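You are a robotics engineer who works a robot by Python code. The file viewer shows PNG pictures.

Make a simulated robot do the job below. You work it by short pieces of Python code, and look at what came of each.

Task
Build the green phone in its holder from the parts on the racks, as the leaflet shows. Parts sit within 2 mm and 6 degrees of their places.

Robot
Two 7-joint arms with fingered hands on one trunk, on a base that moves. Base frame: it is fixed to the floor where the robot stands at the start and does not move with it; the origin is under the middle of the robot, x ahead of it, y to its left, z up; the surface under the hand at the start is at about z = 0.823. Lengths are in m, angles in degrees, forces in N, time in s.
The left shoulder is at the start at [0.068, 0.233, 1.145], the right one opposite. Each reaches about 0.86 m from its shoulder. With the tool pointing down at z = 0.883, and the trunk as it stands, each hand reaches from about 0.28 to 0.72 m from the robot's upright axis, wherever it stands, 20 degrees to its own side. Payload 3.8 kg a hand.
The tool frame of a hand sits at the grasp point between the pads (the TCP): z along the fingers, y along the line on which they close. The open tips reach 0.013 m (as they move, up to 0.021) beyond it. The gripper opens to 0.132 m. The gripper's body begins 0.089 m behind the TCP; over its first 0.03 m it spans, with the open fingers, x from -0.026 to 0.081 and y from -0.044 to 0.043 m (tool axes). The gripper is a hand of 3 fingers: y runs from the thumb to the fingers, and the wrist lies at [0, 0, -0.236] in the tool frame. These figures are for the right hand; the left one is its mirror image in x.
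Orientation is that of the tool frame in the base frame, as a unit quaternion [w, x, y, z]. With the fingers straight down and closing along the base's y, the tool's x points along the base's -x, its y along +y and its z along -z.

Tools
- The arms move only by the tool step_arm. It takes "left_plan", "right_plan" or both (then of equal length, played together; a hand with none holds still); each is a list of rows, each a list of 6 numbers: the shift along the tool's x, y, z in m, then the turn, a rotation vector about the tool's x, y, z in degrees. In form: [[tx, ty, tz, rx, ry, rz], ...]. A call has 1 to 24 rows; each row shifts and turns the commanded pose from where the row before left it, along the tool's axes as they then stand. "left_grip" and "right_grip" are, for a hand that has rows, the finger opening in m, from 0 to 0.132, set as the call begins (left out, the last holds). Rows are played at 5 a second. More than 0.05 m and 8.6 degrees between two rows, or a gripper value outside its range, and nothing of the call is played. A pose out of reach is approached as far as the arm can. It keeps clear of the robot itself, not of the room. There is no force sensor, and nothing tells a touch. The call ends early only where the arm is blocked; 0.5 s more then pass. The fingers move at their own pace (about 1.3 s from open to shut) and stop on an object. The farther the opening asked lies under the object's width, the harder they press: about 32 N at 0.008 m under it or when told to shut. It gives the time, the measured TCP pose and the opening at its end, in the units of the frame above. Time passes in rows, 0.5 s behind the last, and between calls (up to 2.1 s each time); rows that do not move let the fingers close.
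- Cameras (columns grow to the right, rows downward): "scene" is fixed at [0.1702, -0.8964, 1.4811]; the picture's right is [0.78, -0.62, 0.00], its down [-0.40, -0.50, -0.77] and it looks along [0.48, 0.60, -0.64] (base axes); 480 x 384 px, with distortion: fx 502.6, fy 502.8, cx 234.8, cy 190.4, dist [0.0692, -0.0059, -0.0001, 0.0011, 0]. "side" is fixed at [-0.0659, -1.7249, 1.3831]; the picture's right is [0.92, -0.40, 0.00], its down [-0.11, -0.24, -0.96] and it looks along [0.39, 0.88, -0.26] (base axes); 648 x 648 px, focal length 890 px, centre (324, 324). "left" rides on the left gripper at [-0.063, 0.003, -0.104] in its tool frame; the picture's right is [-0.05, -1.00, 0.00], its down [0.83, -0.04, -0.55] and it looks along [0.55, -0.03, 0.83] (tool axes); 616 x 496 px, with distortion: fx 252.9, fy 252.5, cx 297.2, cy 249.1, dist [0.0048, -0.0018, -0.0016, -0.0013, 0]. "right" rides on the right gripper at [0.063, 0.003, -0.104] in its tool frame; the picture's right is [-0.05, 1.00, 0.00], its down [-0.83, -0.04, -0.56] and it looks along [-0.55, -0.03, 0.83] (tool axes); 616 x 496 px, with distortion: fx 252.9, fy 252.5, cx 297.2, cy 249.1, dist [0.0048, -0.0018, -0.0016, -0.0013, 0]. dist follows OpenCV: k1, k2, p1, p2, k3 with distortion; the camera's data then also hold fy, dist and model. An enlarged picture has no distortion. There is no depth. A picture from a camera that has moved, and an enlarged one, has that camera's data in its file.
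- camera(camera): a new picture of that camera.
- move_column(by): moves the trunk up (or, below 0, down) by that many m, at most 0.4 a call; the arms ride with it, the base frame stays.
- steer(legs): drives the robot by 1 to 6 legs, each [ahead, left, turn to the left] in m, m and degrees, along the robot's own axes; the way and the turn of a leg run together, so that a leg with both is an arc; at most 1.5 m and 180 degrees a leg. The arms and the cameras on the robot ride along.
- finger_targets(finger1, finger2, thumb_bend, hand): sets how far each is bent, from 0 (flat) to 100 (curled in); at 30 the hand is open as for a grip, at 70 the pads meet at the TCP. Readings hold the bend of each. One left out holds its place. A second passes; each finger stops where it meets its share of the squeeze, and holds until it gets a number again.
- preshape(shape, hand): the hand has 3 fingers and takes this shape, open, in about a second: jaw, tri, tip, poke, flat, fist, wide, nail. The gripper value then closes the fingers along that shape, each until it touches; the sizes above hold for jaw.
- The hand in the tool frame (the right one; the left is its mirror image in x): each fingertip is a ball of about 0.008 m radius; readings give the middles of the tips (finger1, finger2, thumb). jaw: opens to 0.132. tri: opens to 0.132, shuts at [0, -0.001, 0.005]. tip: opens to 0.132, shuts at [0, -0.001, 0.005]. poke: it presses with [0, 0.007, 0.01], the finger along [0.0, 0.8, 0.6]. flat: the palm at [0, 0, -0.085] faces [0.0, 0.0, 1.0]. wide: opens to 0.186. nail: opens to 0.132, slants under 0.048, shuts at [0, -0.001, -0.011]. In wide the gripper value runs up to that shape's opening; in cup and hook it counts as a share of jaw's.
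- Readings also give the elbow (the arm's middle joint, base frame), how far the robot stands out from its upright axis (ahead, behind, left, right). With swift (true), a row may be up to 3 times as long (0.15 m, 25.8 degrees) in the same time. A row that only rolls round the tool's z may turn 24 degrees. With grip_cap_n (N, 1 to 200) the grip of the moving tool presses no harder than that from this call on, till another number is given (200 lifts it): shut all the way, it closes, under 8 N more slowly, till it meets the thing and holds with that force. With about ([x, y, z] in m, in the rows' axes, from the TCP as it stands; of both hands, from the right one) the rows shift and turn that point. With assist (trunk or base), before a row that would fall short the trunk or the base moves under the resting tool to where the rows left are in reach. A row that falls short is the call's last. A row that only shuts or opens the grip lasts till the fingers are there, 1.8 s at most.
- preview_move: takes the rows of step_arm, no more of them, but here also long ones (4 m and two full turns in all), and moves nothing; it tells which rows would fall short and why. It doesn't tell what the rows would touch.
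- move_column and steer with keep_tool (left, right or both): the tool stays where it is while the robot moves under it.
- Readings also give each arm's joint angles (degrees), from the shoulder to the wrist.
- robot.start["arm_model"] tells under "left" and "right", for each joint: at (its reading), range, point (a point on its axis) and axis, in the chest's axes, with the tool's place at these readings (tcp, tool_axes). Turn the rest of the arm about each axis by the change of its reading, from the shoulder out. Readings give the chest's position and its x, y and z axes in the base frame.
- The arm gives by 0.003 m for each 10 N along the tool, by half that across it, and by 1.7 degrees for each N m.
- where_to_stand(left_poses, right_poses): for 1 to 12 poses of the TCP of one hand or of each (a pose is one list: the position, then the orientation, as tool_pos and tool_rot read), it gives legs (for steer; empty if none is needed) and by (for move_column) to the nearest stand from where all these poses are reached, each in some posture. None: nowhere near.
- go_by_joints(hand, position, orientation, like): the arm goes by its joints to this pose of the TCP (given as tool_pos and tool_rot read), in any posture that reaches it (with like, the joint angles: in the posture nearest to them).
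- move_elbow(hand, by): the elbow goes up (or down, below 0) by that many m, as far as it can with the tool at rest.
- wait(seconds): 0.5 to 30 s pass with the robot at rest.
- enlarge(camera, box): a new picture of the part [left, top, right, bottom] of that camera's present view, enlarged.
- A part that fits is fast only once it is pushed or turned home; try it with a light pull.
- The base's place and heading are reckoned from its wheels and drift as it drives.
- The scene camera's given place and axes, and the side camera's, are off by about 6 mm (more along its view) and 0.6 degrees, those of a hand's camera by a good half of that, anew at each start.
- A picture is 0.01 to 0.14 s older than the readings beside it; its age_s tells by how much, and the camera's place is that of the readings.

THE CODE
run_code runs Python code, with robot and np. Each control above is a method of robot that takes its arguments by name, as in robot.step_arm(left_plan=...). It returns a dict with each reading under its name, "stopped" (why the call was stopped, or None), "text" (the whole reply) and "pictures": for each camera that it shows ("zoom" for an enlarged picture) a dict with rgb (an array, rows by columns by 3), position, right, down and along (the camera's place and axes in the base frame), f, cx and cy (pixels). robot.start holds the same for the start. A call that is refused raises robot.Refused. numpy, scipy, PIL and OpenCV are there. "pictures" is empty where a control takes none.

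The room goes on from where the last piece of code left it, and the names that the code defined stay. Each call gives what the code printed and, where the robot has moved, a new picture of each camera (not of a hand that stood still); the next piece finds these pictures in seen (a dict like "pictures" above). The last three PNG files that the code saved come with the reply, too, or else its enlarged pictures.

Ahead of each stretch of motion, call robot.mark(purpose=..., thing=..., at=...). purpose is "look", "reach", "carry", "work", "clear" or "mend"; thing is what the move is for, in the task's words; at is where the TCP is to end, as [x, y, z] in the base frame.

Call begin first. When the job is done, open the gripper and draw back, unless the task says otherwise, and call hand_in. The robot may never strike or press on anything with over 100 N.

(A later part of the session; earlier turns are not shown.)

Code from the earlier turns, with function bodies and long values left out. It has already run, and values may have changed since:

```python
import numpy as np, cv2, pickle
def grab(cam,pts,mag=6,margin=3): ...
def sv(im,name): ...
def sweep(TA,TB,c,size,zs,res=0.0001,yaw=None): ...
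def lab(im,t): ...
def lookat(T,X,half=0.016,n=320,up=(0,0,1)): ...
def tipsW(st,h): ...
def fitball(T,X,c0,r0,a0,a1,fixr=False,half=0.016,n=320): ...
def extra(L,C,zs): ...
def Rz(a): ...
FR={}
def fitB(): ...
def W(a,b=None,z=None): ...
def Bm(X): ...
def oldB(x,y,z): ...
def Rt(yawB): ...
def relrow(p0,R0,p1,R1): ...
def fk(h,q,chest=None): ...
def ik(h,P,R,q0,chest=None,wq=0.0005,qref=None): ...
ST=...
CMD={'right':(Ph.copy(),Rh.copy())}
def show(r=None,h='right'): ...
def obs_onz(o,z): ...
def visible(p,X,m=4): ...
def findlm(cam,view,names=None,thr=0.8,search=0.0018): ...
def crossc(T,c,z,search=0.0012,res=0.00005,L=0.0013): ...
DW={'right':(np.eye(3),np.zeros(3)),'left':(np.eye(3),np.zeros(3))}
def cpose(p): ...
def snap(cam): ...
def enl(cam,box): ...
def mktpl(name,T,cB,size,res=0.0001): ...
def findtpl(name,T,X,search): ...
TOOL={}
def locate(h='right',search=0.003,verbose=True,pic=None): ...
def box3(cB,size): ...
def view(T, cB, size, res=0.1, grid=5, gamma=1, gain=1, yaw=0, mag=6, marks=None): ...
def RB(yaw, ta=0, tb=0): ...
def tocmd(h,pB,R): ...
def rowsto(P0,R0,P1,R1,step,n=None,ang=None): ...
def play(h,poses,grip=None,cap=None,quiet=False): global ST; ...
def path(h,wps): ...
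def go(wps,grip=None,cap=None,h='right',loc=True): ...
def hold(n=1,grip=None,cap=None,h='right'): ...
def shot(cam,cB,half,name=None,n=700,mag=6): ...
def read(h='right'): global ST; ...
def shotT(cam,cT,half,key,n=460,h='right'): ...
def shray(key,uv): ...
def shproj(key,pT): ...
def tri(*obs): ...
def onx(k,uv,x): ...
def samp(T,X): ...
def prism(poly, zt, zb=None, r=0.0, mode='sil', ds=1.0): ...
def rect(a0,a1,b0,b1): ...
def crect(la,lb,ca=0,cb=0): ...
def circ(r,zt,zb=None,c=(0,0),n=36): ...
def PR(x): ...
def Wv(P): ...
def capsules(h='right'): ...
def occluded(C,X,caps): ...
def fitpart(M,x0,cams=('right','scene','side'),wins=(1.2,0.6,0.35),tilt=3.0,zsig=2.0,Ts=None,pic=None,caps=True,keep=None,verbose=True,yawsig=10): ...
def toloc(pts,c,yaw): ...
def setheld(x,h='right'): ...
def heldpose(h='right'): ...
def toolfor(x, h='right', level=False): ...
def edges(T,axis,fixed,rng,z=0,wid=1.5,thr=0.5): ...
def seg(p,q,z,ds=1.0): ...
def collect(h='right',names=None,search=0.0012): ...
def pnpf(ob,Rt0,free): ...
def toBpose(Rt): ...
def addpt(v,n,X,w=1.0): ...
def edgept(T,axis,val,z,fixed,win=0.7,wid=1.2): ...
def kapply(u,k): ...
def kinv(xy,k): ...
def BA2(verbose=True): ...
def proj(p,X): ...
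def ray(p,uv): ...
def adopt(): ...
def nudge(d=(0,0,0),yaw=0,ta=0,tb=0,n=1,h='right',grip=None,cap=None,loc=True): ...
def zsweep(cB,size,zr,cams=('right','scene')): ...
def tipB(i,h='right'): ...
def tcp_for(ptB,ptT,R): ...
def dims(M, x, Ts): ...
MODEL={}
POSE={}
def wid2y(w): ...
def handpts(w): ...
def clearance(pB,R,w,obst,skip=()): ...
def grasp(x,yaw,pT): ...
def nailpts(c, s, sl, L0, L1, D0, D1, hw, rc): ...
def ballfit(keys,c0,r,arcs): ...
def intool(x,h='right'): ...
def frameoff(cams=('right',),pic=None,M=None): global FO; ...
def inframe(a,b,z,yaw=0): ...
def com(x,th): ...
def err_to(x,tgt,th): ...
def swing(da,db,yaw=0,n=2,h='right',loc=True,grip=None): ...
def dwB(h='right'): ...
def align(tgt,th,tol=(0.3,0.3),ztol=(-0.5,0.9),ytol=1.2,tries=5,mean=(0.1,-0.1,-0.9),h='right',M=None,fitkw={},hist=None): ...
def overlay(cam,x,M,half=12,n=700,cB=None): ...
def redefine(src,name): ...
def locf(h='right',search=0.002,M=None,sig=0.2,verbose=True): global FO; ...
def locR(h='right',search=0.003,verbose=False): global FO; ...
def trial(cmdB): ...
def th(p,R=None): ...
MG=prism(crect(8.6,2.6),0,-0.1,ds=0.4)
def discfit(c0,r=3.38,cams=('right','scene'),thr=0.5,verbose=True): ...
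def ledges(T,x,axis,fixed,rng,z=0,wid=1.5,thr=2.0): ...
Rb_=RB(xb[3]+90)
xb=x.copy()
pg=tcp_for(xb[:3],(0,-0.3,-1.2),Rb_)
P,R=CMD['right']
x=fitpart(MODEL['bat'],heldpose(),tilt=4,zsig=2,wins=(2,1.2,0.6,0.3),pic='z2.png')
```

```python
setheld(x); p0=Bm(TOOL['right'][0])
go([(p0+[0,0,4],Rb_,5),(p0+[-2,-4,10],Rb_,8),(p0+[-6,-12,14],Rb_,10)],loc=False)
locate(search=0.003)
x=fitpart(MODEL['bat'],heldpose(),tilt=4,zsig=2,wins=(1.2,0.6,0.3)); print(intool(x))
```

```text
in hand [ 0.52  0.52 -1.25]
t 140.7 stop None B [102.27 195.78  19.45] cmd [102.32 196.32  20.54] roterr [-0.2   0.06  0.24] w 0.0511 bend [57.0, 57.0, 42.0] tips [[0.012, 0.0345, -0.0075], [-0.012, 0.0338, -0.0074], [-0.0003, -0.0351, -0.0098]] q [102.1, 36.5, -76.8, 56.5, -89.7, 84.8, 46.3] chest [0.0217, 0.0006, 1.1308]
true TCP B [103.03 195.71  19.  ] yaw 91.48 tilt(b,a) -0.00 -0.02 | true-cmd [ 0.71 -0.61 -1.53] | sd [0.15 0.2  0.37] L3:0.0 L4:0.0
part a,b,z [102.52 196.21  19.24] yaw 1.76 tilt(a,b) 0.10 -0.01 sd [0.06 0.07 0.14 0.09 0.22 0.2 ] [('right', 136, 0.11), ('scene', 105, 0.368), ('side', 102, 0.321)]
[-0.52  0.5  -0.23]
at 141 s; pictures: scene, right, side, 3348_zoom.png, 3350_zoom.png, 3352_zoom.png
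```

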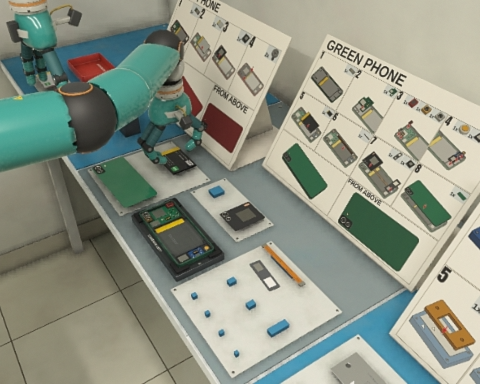

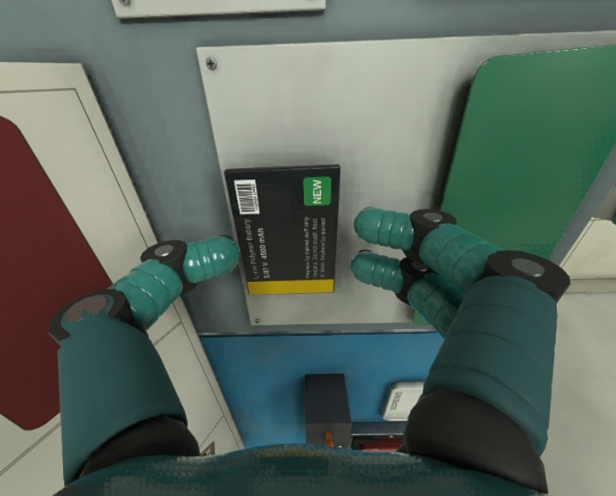

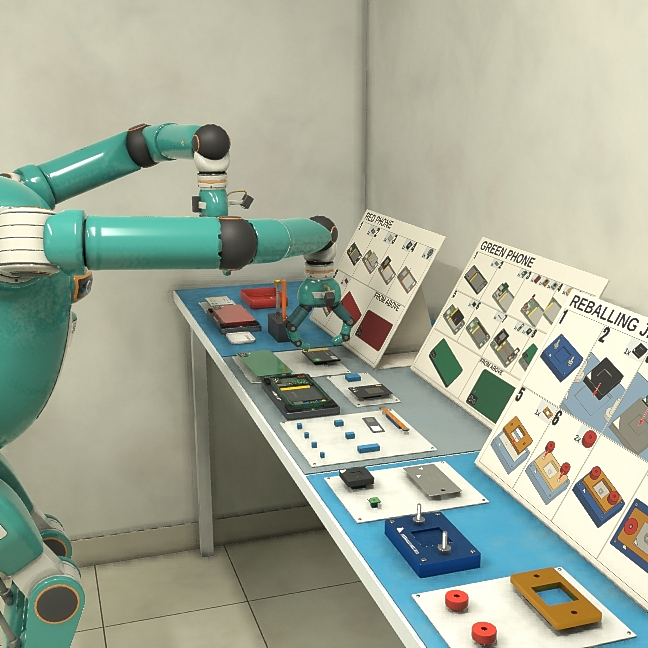

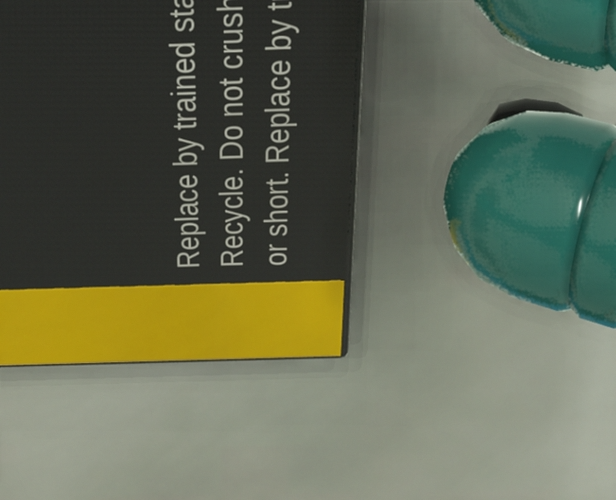

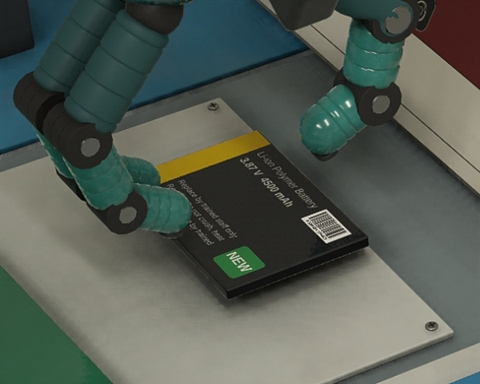

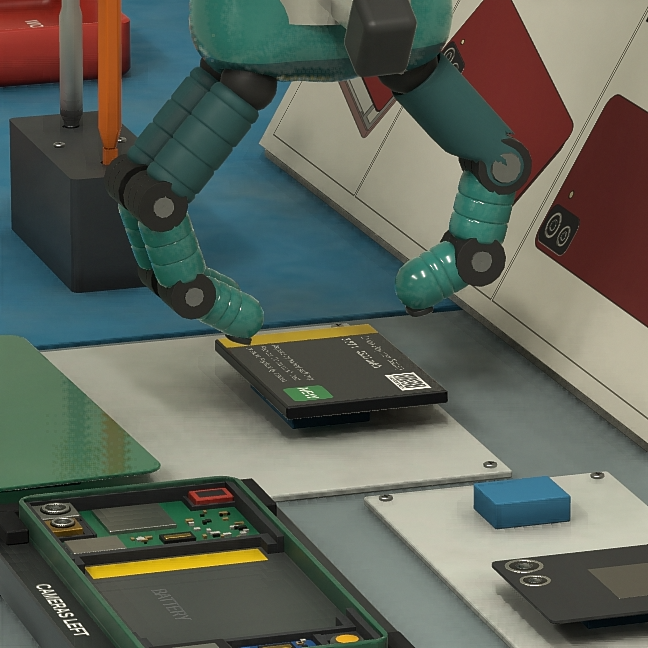

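```python
x=fitpart(MODEL['bat'],xb,tilt=1,zsig=1,wins=(3,2,1.2,0.6,0.3),pic='z2.png')
xb=x.copy(); xb[4:]=0; POSE['bat']=xb
Rb_=RB(xb[3]+90); pg=tcp_for(xb[:3],(0,-0.2,-2.8),Rb_); print(pg)
```

```text
part a,b,z [1.0806e+02 2.0819e+02 6.0000e-02] yaw 0.77 tilt(a,b) -0.04 0.14 sd [0.02 0.03 0.03 0.03 0.04 0.07] [('right', 444, 0.039), ('scene', 382, 0.148), ('side', 430, 0.153)]
[107.86027802 208.18345638  -2.74435886]
at 141 s; pictures: z2.png
```

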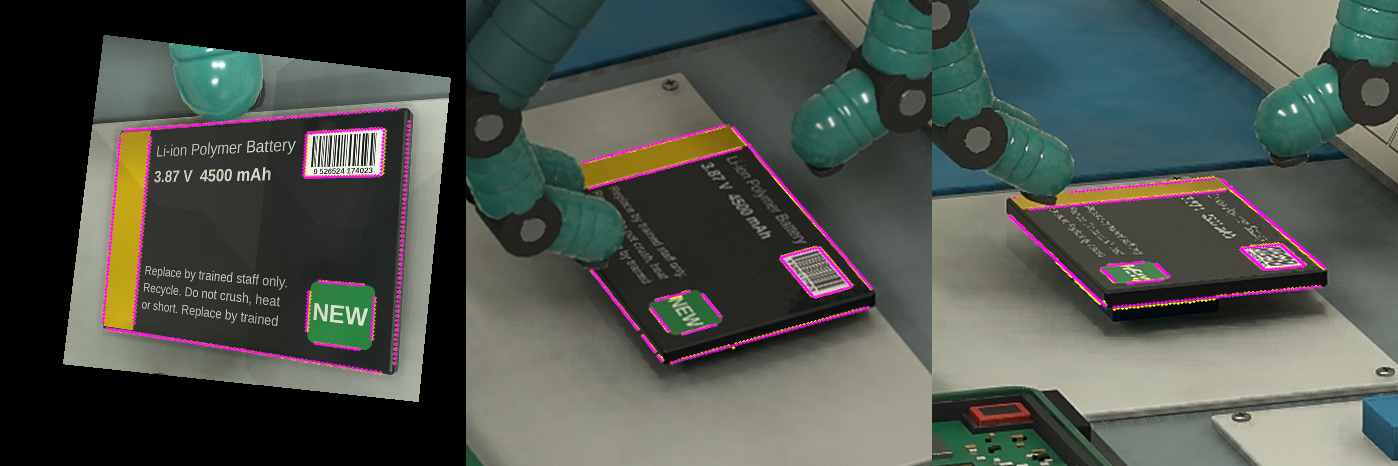

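```python
pg=tcp_for(xb[:3],(0,-0.5,-2.8),Rb_)
robot.mark(purpose='mend',thing='battery',at=[float(v) for v in W(pg)])
DW['right']=(DW['right'][0],Rz(FR['yaw'])@np.array([0.2,0.3,-1.1])/1000)
go([(pg+[0,-2,12],Rb_,16),(pg+[0,0,6],Rb_,7)],loc=False)
locate(search=0.003)
x=fitpart(MODEL['bat'],xb,cams=('right',),tilt=1e-4,zsig=1,wins=(0.8,0.3)); it=intool(x); print(it)
d=tcp_for(x[:3],(0,-0.5,-2.8),Rb_)-Bm(TOOL['right'][0]); print(d)
if abs(it[1]+0.5)<1.0:
    nudge((d[0]*0.6,d[1]*0.5,d[2]),n=3,loc=False); locate(search=0.003)
    x=fitpart(MODEL['bat'],xb,tilt=2,zsig=1,wins=(1.2,0.6,0.3)); print(intool(x))
sv(np.hstack([shot('side',tipB(0)-[0,0,4],16),shot('side',tipB(2)-[0,0,4],16)]),'z1.png')
```

```text
t 141.6 stop None B [106.   205.42   4.75] cmd [107.36 207.88   4.36] roterr [-0.28  0.    0.02] w 0.0511 bend [57.0, 57.0, 42.0] tips [[0.012, 0.0345, -0.0075], [-0.012, 0.0338, -0.0074], [-0.0003, -0.0351, -0.0098]] q [101.6, 32.8, -77.2, 51.4, -90.2, 83.7, 45.2] chest [0.0217, 0.0007, 1.1308]
true TCP B [107.88 207.26   3.44] yaw 90.95 tilt(b,a) -0.00 -0.06 | true-cmd [ 0.52 -0.62 -0.92] | sd [0.09 0.19 0.29] L3:0.1 L4:0.1
part a,b,z [1.0805e+02 2.0793e+02 1.6000e-01] yaw 0.71 tilt(a,b) 0.00 0.00 sd [0.01 0.02 0.04 0.03 0.   0.  ] [('right', 433, 0.035)]
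[-0.67 -0.18  3.28]
[-0.32726962  0.66507711 -6.07833114]
t 142.6 stop None B [105.38 207.56  -2.75] cmd [107.16 208.21  -1.72] roterr [-0.28  0.    0.02] w 0.0511 bend [57.0, 57.0, 42.0] tips [[0.012, 0.0345, -0.0075], [-0.012, 0.0338, -0.0074], [-0.0003, -0.0351, -0.0098]] q [101.2, 32.6, -77.3, 51.5, -90.4, 83.1, 45.3] chest [0.0219, 0.0009, 1.1308]
true TCP B [107.07 208.28  -2.7 ] yaw 90.95 tilt(b,a) -0.00 -0.05 | true-cmd [-0.09  0.07 -0.98] | sd [0.08 0.18 0.28] L3:0.0 L4:0.0
part a,b,z [1.0792e+02 2.0795e+02 1.8000e-01] yaw 0.87 tilt(a,b) 0.09 0.42 sd [0.02 0.02 0.03 0.03 0.04 0.07] [('right', 412, 0.023), ('scene', 378, 0.171), ('side', 377, 0.199)]
[ 0.35 -0.84 -2.87]
at 143 s; pictures: scene, right, side, z1.png
```

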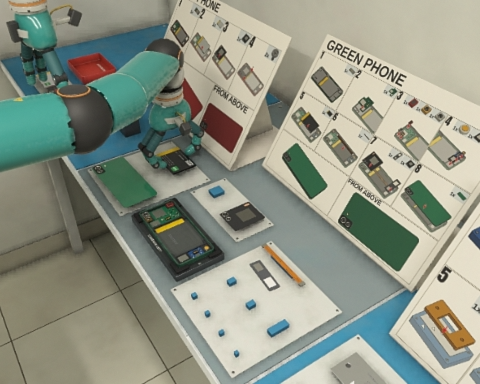

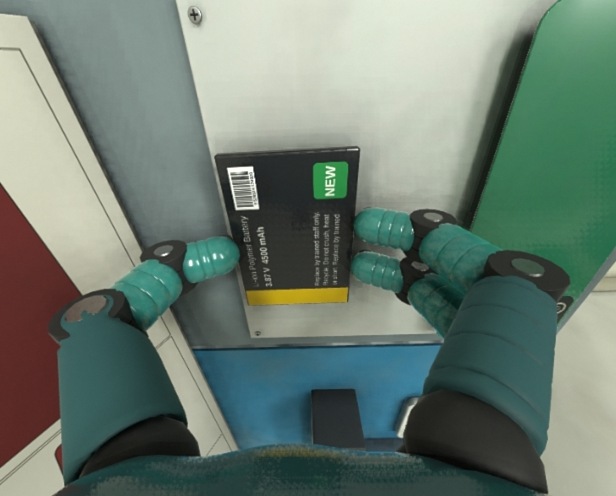

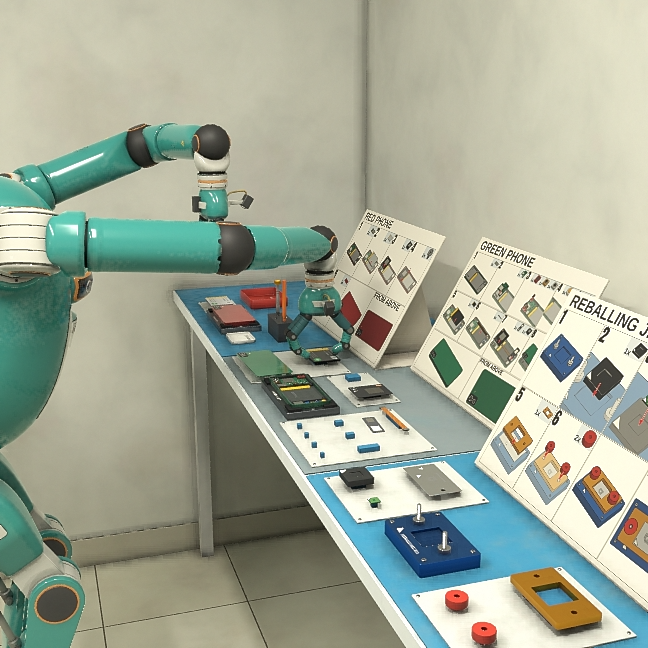

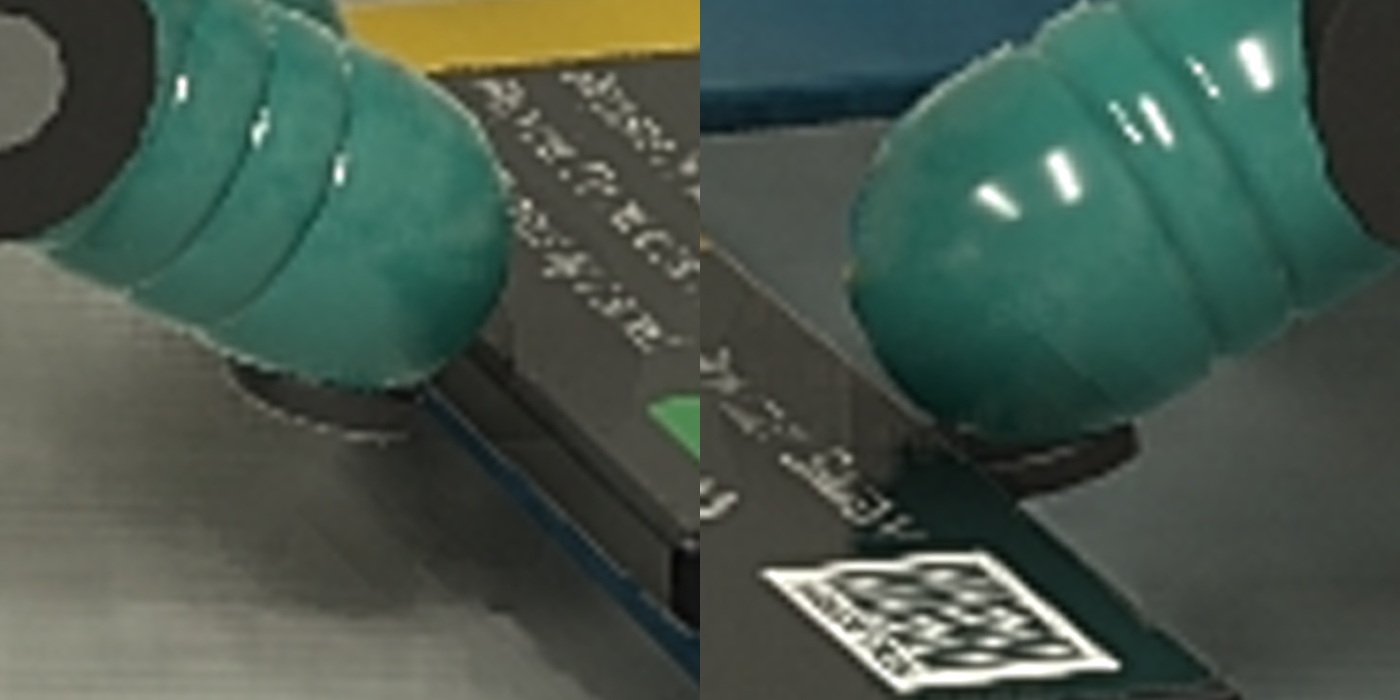

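```python
hold(1,grip=0.0,cap=8)
locate(search=0.003)
x=fitpart(MODEL['bat'],x,tilt=3,zsig=1.5,wins=(2,1.2,0.6,0.3)); print(intool(x)); setheld(x)
if ST['right_width']>0.04:
    robot.mark(purpose='carry',thing='battery',at=[float(v) for v in W(-1,-11,6)])
    P,R=CMD['right']; play('right',[(P+[0,0,d/1000],R) for d in (1.5,4,7)])
    locate(search=0.003)
    x=fitpart(MODEL['bat'],heldpose(),tilt=4,zsig=2,wins=(2,1.2,0.6,0.3),pic='z2.png'); print(intool(x))
sv(np.hstack([shot('side',tipB(0)-[0,0,4],16),shot('side',tipB(2)-[0,0,4],16)]),'z1.png')
```

```text
t 143.4 stop None B [105.28 207.55  -2.75] cmd [107.16 208.21  -1.72] roterr [-0.28  0.    0.02] w 0.0503 bend [58.0, 58.0, 42.0] tips [[0.0123, 0.033, -0.0089], [-0.0122, 0.0337, -0.0085], [0.0, -0.0334, -0.0103]] q [101.2, 32.6, -77.3, 51.5, -90.4, 83.1, 45.3] chest [0.0219, 0.0009, 1.1308]
true TCP B [106.97 208.3   -2.78] yaw 90.96 tilt(b,a) 0.00 -0.05 | true-cmd [-0.19  0.09 -1.06] | sd [0.08 0.18 0.28] L3:0.0 L4:0.0
part a,b,z [106.43 207.95   0.23] yaw 0.85 tilt(a,b) 0.09 -0.21 sd [0.02 0.02 0.03 0.03 0.04 0.07] [('right', 401, 0.02), ('scene', 370, 0.178), ('side', 366, 0.175)]
[ 0.34  0.55 -3.01]
in hand [ 0.34  0.55 -3.01]
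t 144.5 stop None B [105.41 208.27   4.85] cmd [107.16 208.21   5.28] roterr [-0.28  0.    0.02] w 0.0503 bend [58.0, 58.0, 42.0] tips [[0.0123, 0.033, -0.0089], [-0.0122, 0.0337, -0.0085], [0.0, -0.0334, -0.0103]] q [101.7, 32.8, -77.2, 51.7, -90.2, 83.7, 45.4] chest [0.0219, 0.0009, 1.1308]
true TCP B [107.19 208.94   3.59] yaw 90.96 tilt(b,a) 0.01 -0.06 | true-cmd [ 0.02  0.73 -1.69] | sd [0.09 0.2  0.28] L3:0.0 L4:0.0
part a,b,z [106.61 208.58   6.58] yaw 0.83 tilt(a,b) 0.16 -0.25 sd [0.02 0.02 0.03 0.03 0.04 0.07] [('right', 401, 0.025), ('scene', 374, 0.203), ('side', 367, 0.219)]
[ 0.35  0.59 -2.99]
at 144 s; pictures: scene, right, side, z2.png, z1.png
```

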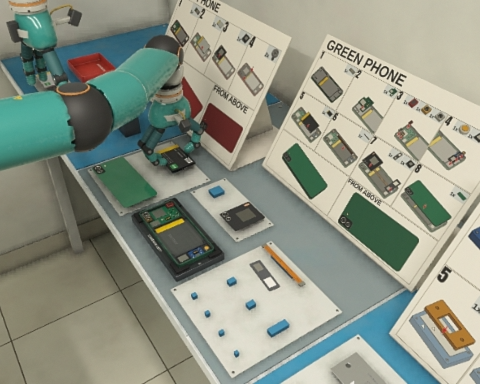

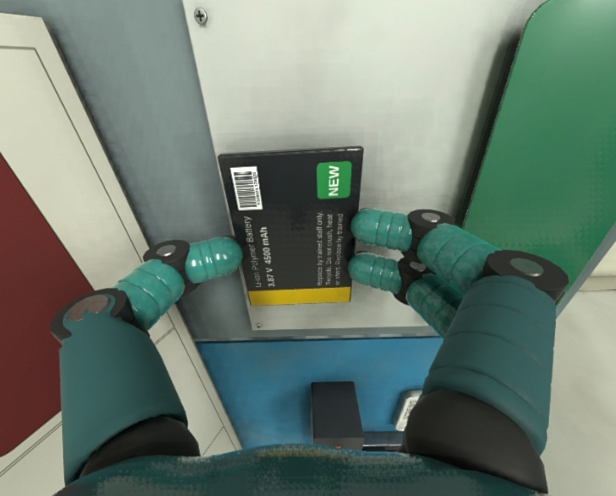

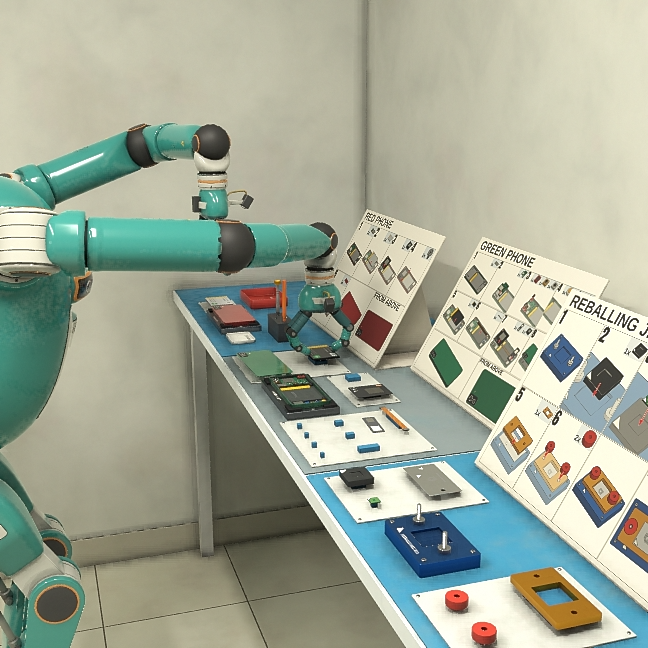

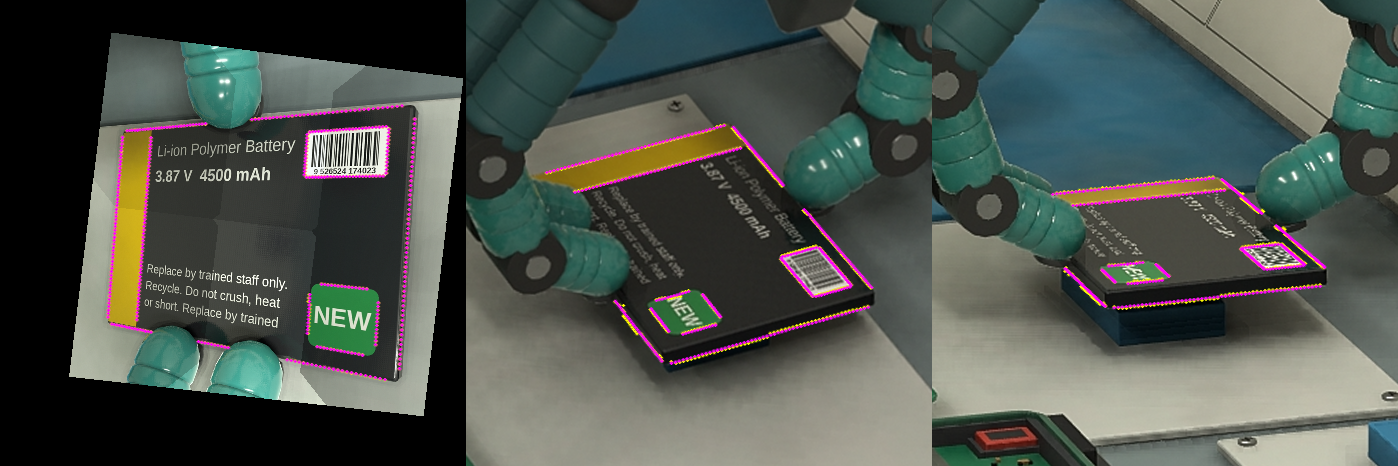

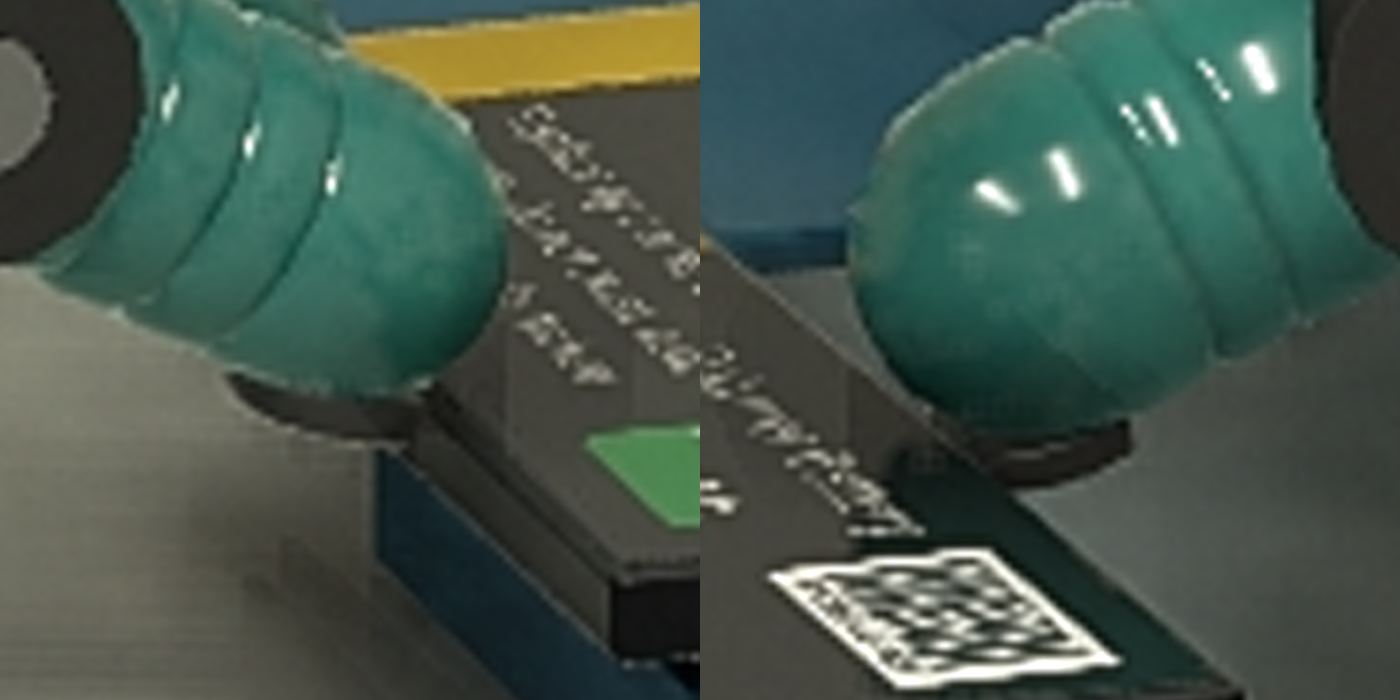

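```python
setheld(x); p0=Bm(TOOL['right'][0])
tg=inframe(0,-11.3,9,0); pB,R1=toolfor(np.r_[tg,0,0]); print(pB)
DW['right']=(np.eye(3),Rz(FR['yaw'])@np.array([-0.3,0.3,-1.0])/1000)
wps=[(p0+[-1,-2,6],Rb_,8)]
N=10; q0=p0+[-1,-2,6]
for k in range(1,N+1):
    s=k/N; u=0.5-0.5*np.cos(np.pi*s); p=q0+(pB-q0)*u; p[2]=q0[2]+(15-q0[2])*s+11*np.sin(np.pi*s)**0.7
    wps.append((p,RB(90.8+(90.1-90.8)*s),49))
wps.append((np.r_[pB[:2],10.5],R1,5))
go(wps,loc=False)
locate(search=0.004)
x=fitpart(MODEL['bat'],heldpose(),tilt=2,zsig=1,wins=(1.2,0.6,0.3),pic='z2.png'); print(intool(x))
for nm in ('Tph','Tph2','Tph3'):
    TT=globals()[nm]
    for z in (0,5.43):
        print(nm,z,'a@b27',edges(TT,0,27,(27,33),z,wid=1.2),'| a@b-50',edges(TT,0,-50,(27,33),z,wid=1.2),'| a@b-50',edges(TT,0,-50,(-33,-27),z,wid=1.2),'| a@27',edges(TT,0,27,(-33,-27),z,wid=1.2))
sv(view('right',(0,-10,3),(90,150),res=0.12,gamma=0.7,grid=10),'z1.png')
```

```text
in hand [ 0.35  0.59 -2.99]
[  0.31593644 -10.7301692    6.01302381]
t 147.2 stop None B [  0.03 -11.14  13.45] cmd [  0.62 -11.03  11.5 ] roterr [ 0.    0.   -0.18] w 0.0503 bend [58.0, 58.0, 42.0] tips [[0.0123, 0.033, -0.0089], [-0.0122, 0.0337, -0.0085], [0.0, -0.0334, -0.0103]] q [90.9, 77.5, -76.3, 99.9, -87.6, 77.9, 48.6] chest [0.0237, 0.0, 1.1277]
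true TCP B [ -0.28 -10.54  12.65] yaw 90.40 tilt(b,a) 0.00 -0.07 | true-cmd [-0.9   0.49  1.15] | sd [0.05 0.05 0.11] B1:1.4 B2:1.1 L2:1.1 H1:0.3 P1:0.2 P2:0.3 SH2:0.8
part a,b,z [ -0.73 -10.86  15.34] yaw 0.13 tilt(a,b) 0.34 -0.49 sd [0.02 0.02 0.03 0.03 0.04 0.07] [('right', 397, 0.055), ('scene', 369, 0.081), ('side', 364, 0.065)]
[ 0.33  0.45 -2.7 ]
Tph 0 a@b27 slope -0.09: 27.15(0.7) 27.75(4.9) 27.99(13.7) 29.04(15.8) 29.31(1.2) 31.98(3.1) 32.25(4.3) | a@b-50 slope -0.09: 29.07(20.7) 29.31(1.2) 31.98(4.5) 32.22(5.9) | a@b-50 slope -0.34:  | a@27 slope -0.34: 
Tph 5.43 a@b27 slope -0.09: 27.69(0.7) 28.29(5.1) 28.53(13.8) 29.28(0.5) 29.55(16.9) 29.79(1.5) 32.46(2.9) 32.70(4.3) | a@b-50 slope -0.09: 27.54(0.7) 28.14(1.1) 29.04(0.7) 29.55(3.4) 32.43(4.1) 32.67(6.0) | a@b-50 slope -0.35:  | a@27 slope -0.35: 
Tph2 0 a@b27 slope 0.83: 27.24(0.7) 27.99(6.0) 29.46(9.4) 29.85(1.1) 32.07(6.1) 32.46(1.9) | a@b-50 slope 0.83: 29.43(12.5) 29.79(3.7) 30.06(1.7) | a@b-50 slope 0.30: -32.04(2.5) -31.56(5.4) -31.20(4.4) -30.09(1.1) -28.47(17.8) -27.33(1.0) | a@27 slope 0.30: -32.04(1.1) -31.20(4.7) -30.03(1.5) -29.61(0.7) -28.44(13.4) -28.14(7.5) -27.36(2.0)
Tph2 5.43 a@b27 slope 0.87: 27.51(6.4) 27.84(1.9) 30.57(6.6) 30.96(1.0) 31.77(0.8) 32.55(6.5) | a@b-50 slope 0.87: 29.49(3.3) 30.33(3.9) | a@b-50 slope 0.32: -32.88(6.8) -31.74(1.1) -30.15(18.8) -29.19(2.3) -28.74(1.7) | a@27 slope 0.32: -32.79(5.3) -32.55(1.0) -31.68(1.6) -30.15(14.6) -29.88(7.5) -29.61(1.4) -29.13(1.9) -28.71(1.3)
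Tph3 0 a@b27 slope 0.88: 28.08(6.9) 29.55(9.1) 29.88(0.9) 32.31(6.1) 32.67(2.1) | a@b-50 slope 0.88: 27.96(4.0) 28.35(4.8) | a@b-50 slope 0.33: -32.79(22.6) -31.86(2.5) -31.38(5.5) -30.99(3.5) -29.91(0.9) -28.32(16.9) -27.21(0.9) | a@27 slope 0.33: -32.82(2.9) -31.86(1.1) -31.02(4.5) -29.91(1.6) -29.49(0.7) -28.32(10.9) -28.08(7.2) -27.78(1.2) -27.24(1.9)
Tph3 5.43 a@b27 slope 0.92: 27.48(6.1) 27.81(1.9) 29.46(0.8) 30.51(7.5) 30.87(1.1) 32.61(7.2) | a@b-50 slope 0.92:  | a@b-50 slope 0.35: -32.79(6.4) -31.74(1.2) -30.15(18.4) -29.22(2.8) -28.80(1.6) | a@27 slope 0.35: -32.76(5.0) -32.52(1.4) -31.71(1.7) -30.18(14.1) -29.67(1.3) -29.16(2.0) -28.77(1.4)
at 147 s; pictures: scene, right, side, z2.png, z1.png
```

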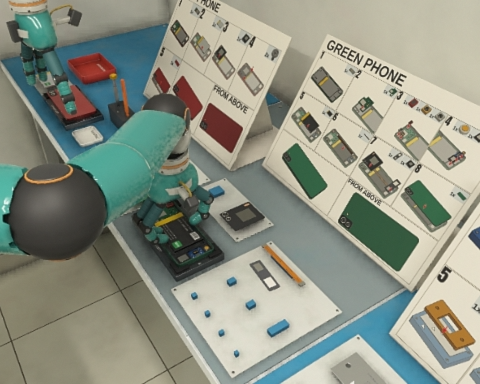

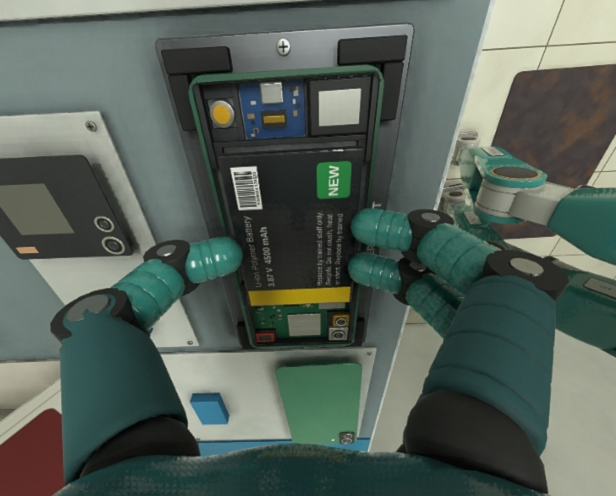

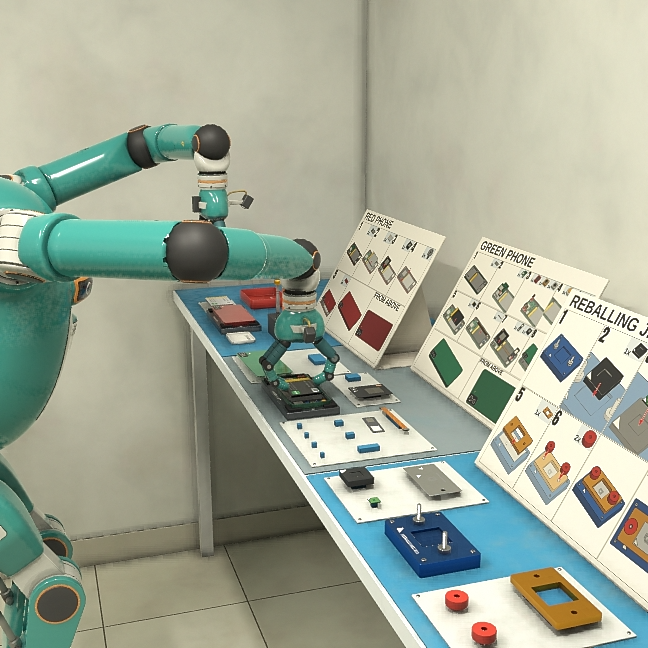

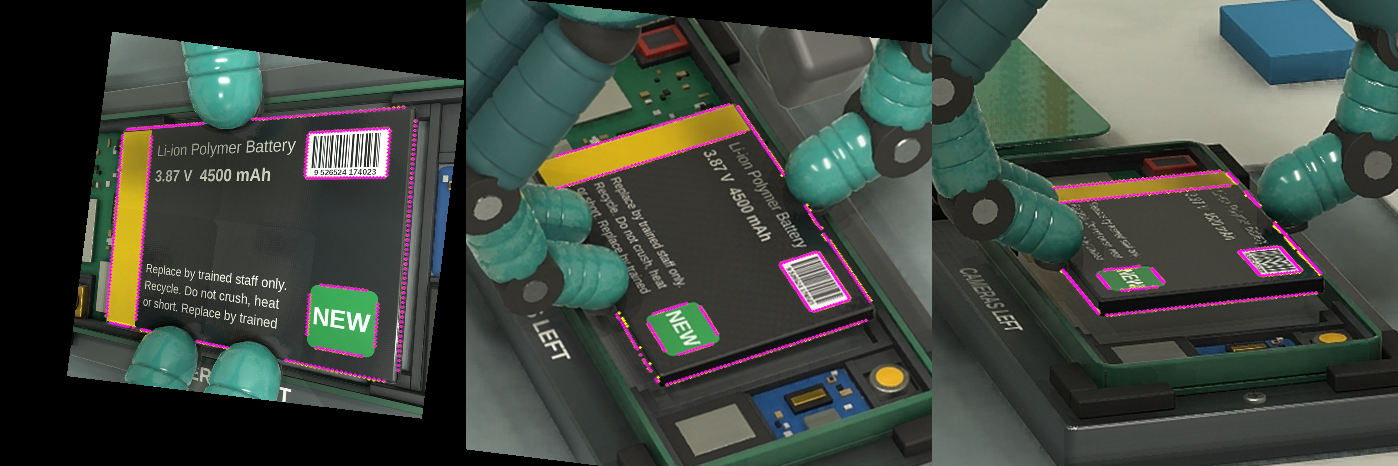

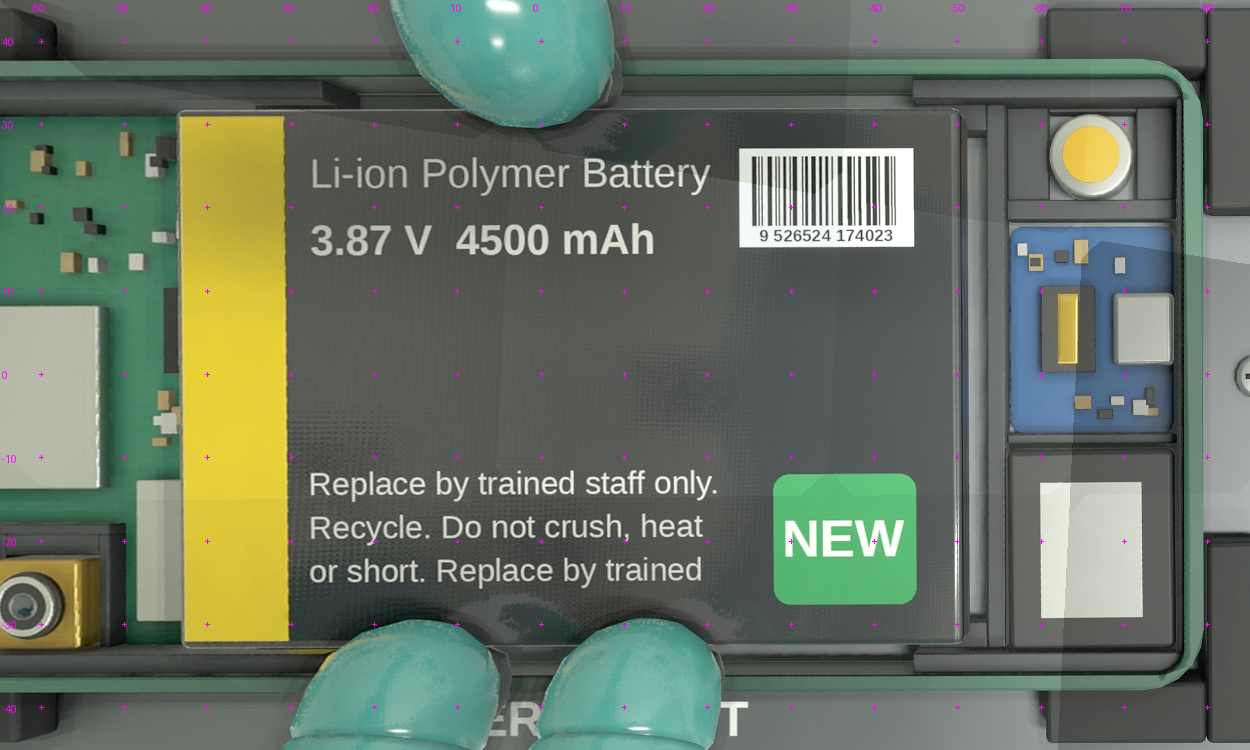

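```python
setheld(x)
Tn=grab('right',box3((0,-50,3),(86,70)))
for b in (-40,-62): print('a@b',b,edges(Tn,0,b,(33,38),7.3,wid=1.5,thr=2),'|',edges(Tn,0,b,(-38,-33),7.3,wid=1.5,thr=2))
print('b@a12',edges(Tn,1,12,(-58,-52),3.3,thr=2),'|',edges(Tn,1,12,(-81,-75),7.3,thr=2))
xg=fitpart(MG,[5.8,-62.9,2.5,0,0,0],cams=('right','scene'),tilt=0.01,zsig=2,wins=(0.8,0.4,0.25)); CONN2=xg
fk_b=dict(tilt=1,zsig=0.2,cams=('right',),wins=(0.5,0.3))
tg=inframe(0,-11.3,8.7,0)
ok=align(tg,4.4,tol=(0.42,0.6),ztol=(-0.7,0.7),ytol=0.45,tries=3,hist=[np.array([-0.6,0.3,0.6]),dwB()],M=MODEL['bat'],fitkw=fk_b)
print(ok, Bm(TOOL['right'][0]))
x=fitpart(MODEL['bat'],heldpose(),tilt=2,zsig=1,wins=(0.6,0.3)); print(intool(x))
sv(np.hstack([shot('side',tipB(0)-[0,0,4],16),shot('side',tipB(2)-[0,0,4],16)]),'z1.png')
```

```text
in hand [ 0.33  0.45 -2.7 ]
a@b -40 slope 0.36: 34.56(12.9) 36.24(6.6) 37.05(2.1) | slope -0.27: -36.65(3.3) -36.41(2.9) -35.00(15.8) -33.53(3.0) -33.17(9.8)
a@b -62 slope 0.36: 33.96(12.0) 34.59(11.8) 36.33(18.2) | slope -0.27: -36.65(14.8) -36.35(4.0) -34.91(25.1) -34.43(14.7)
b@a12 slope 0.18: -56.38(11.3) -55.93(4.6) -55.60(6.0) -53.65(9.5) -53.41(4.6) -52.69(3.6) | slope -0.02: -79.92(2.3) -79.23(12.7) -77.31(12.9) -76.98(28.7) -76.20(2.7) -75.84(15.8) -75.57(10.4) -75.24(4.1)
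part a,b,z [  5.61 -63.05   2.52] yaw 0.02 tilt(a,b) 0.00 0.00 sd [0.13 0.1  0.17 1.57 0.01 0.01] [('right', 42, 0.103), ('scene', 42, 0.082)]
  part [-0.73, -10.86, 15.34, 0.13, 0.34, -0.49] err [ 0.44 -0.23 -6.64] -0.13
  step [ 0.29 -0.13 -6.37] true-cmd [-0.79  0.28  0.05]
  part [-0.33, -11.21, 7.88, 0.08, 0.33, -0.41] err [0.04 0.12 0.82] -0.08
  step [0.01 0.04 0.27] true-cmd [-1.57 -0.01 -0.37]
  part [-1.1, -11.46, 7.73, 0.13, 0.35, -0.49] err [0.81 0.36 0.97] -0.13
  step [0.2  0.09 0.25] true-cmd [-1.71 -0.06 -0.58]
  part [-1.03, -11.42, 7.76, 0.12, 0.33, -0.49] err [0.74 0.32 0.94] -0.12
False [ -0.58072133 -11.09119529   5.06654259]
part a,b,z [ -1.07 -11.42   7.85] yaw 0.12 tilt(a,b) 0.26 -0.46 sd [0.02 0.03 0.03 0.04 0.04 0.07] [('right', 386, 0.055), ('scene', 375, 0.068), ('side', 364, 0.08)]
[ 0.33  0.49 -2.78]
at 150 s; pictures: scene, right, side, z1.png
```

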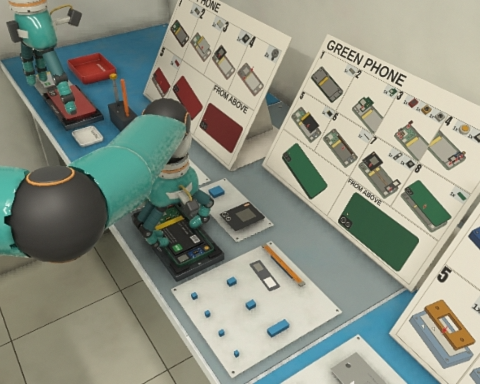

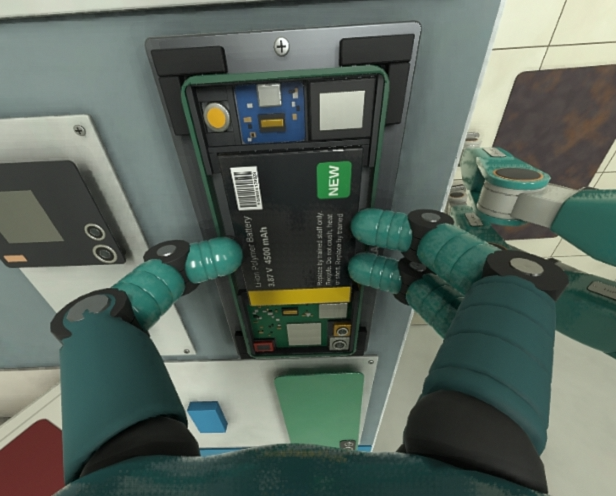

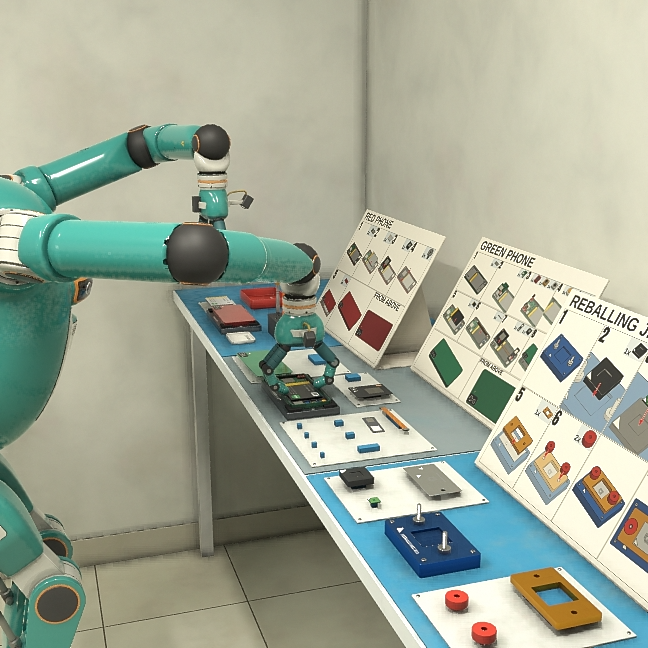

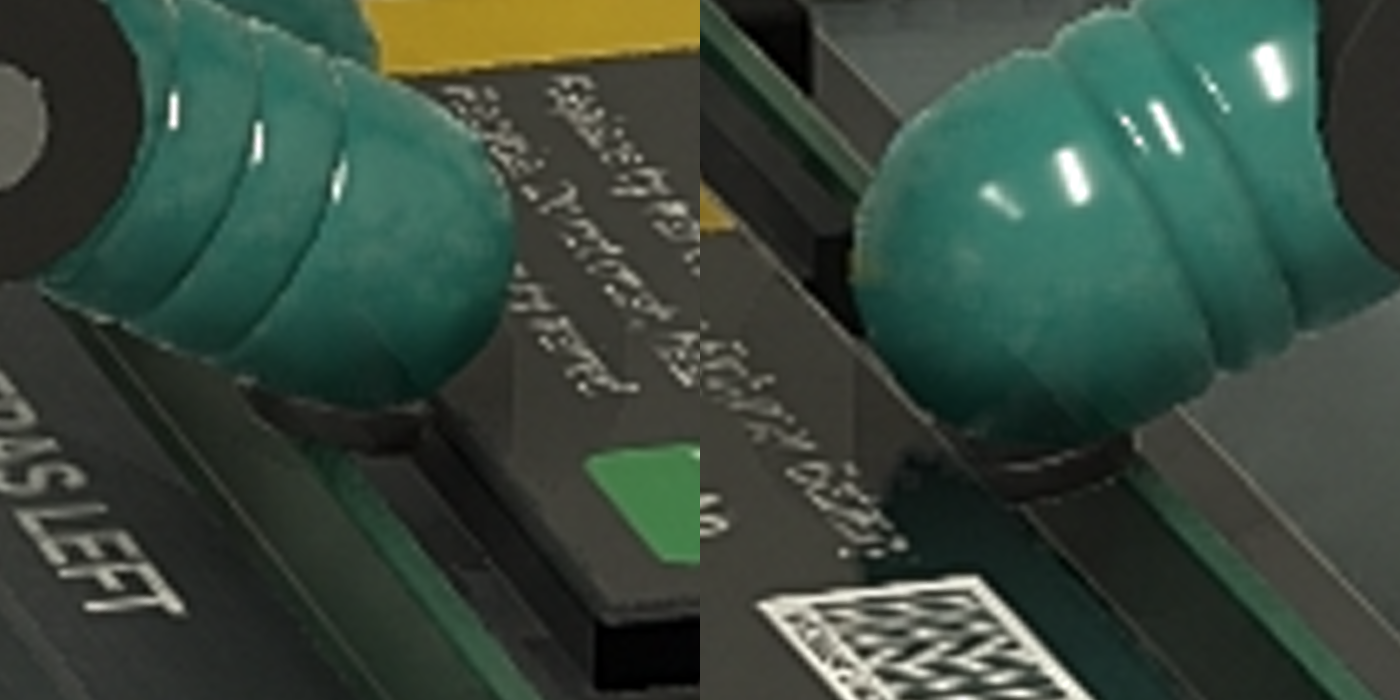

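```python
FO=np.array([-0.2,0.15,0,0,0,0.]); tg=inframe(0,-11.3,8.0,0)
for k in range(2):
    e,ey=err_to(heldpose(),tg,4.4); print(e,ey)
    if abs(e[0])<0.45 and abs(e[1])<0.65: break
    nudge((e[0]*0.8,e[1]*0.6,0.15))
e,ey=err_to(heldpose(),tg,4.4); print(e,ey,np.round(heldpose(),2))
if abs(e[0])<0.45 and abs(e[1])<0.65:
    nudge((0,0,2.5),n=1,grip=0.0545,loc=False)
    locate(search=0.004)
    x=fitpart(MODEL['bat'],np.r_[inframe(0,-11.3,4.6,0),0,0],tilt=3,zsig=2,wins=(1.5,0.8,0.4),pic='z2.png')
sv(view('right',(0,-10,4.6),(90,150),res=0.12,gamma=0.7,grid=10),'z1.png')
```

```text
[0.81 0.25 0.24] -0.12
t 149.9 stop None B [ -0.42 -10.69   5.95] cmd [  1.77 -10.89   5.8 ] roterr [ 0.    0.   -0.18] w 0.0503 bend [58.0, 58.0, 42.0] tips [[0.0123, 0.033, -0.0089], [-0.0122, 0.0337, -0.0085], [0.0, -0.0334, -0.0103]] q [90.2, 77.1, -76.5, 99.6, -88.2, 77.2, 48.7] chest [0.0235, 0.0, 1.1278]
true TCP B [ -0.2  -10.47   5.05] yaw 90.38 tilt(b,a) 0.00 -0.09 | true-cmd [-1.97  0.41 -0.75] | sd [0.04 0.04 0.1 ] B1:1.4 B2:1.2 L2:1.2 H1:0.5 P1:0.4 P2:0.7 SH2:0.7
[ 0.43 -0.37  0.25] -0.1
[ 0.43 -0.37  0.25] -0.1 [ -0.65 -10.8    7.75   0.1    0.33  -0.49]
t 150.6 stop None B [ -0.16 -11.26   8.55] cmd [  1.77 -10.89   8.3 ] roterr [ 0.    0.   -0.18] w 0.0521 bend [56.0, 56.0, 42.0] tips [[0.0124, 0.035, -0.0069], [-0.0121, 0.0355, -0.0074], [0.0004, -0.0349, -0.0086]] q [90.4, 77.2, -76.3, 99.5, -88.0, 77.5, 48.5] chest [0.0235, 0.0, 1.1278]
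true TCP B [  0.76 -10.86   8.26] yaw 90.40 tilt(b,a) -0.02 -0.07 | true-cmd [-1.01  0.03 -0.04] | sd [0.04 0.04 0.1 ] B1:1.6 B2:1.1 L2:1.4 H1:0.5 P1:0.3 P2:0.1 SH2:0.7
part a,b,z [ -0.07 -11.05   4.86] yaw 0.39 tilt(a,b) -0.03 -0.06 sd [0.02 0.03 0.03 0.04 0.04 0.08] [('right', 434, 0.059), ('scene', 388, 0.05), ('side', 364, 0.12)]
at 151 s; pictures: scene, right, side, z2.png, z1.png
```

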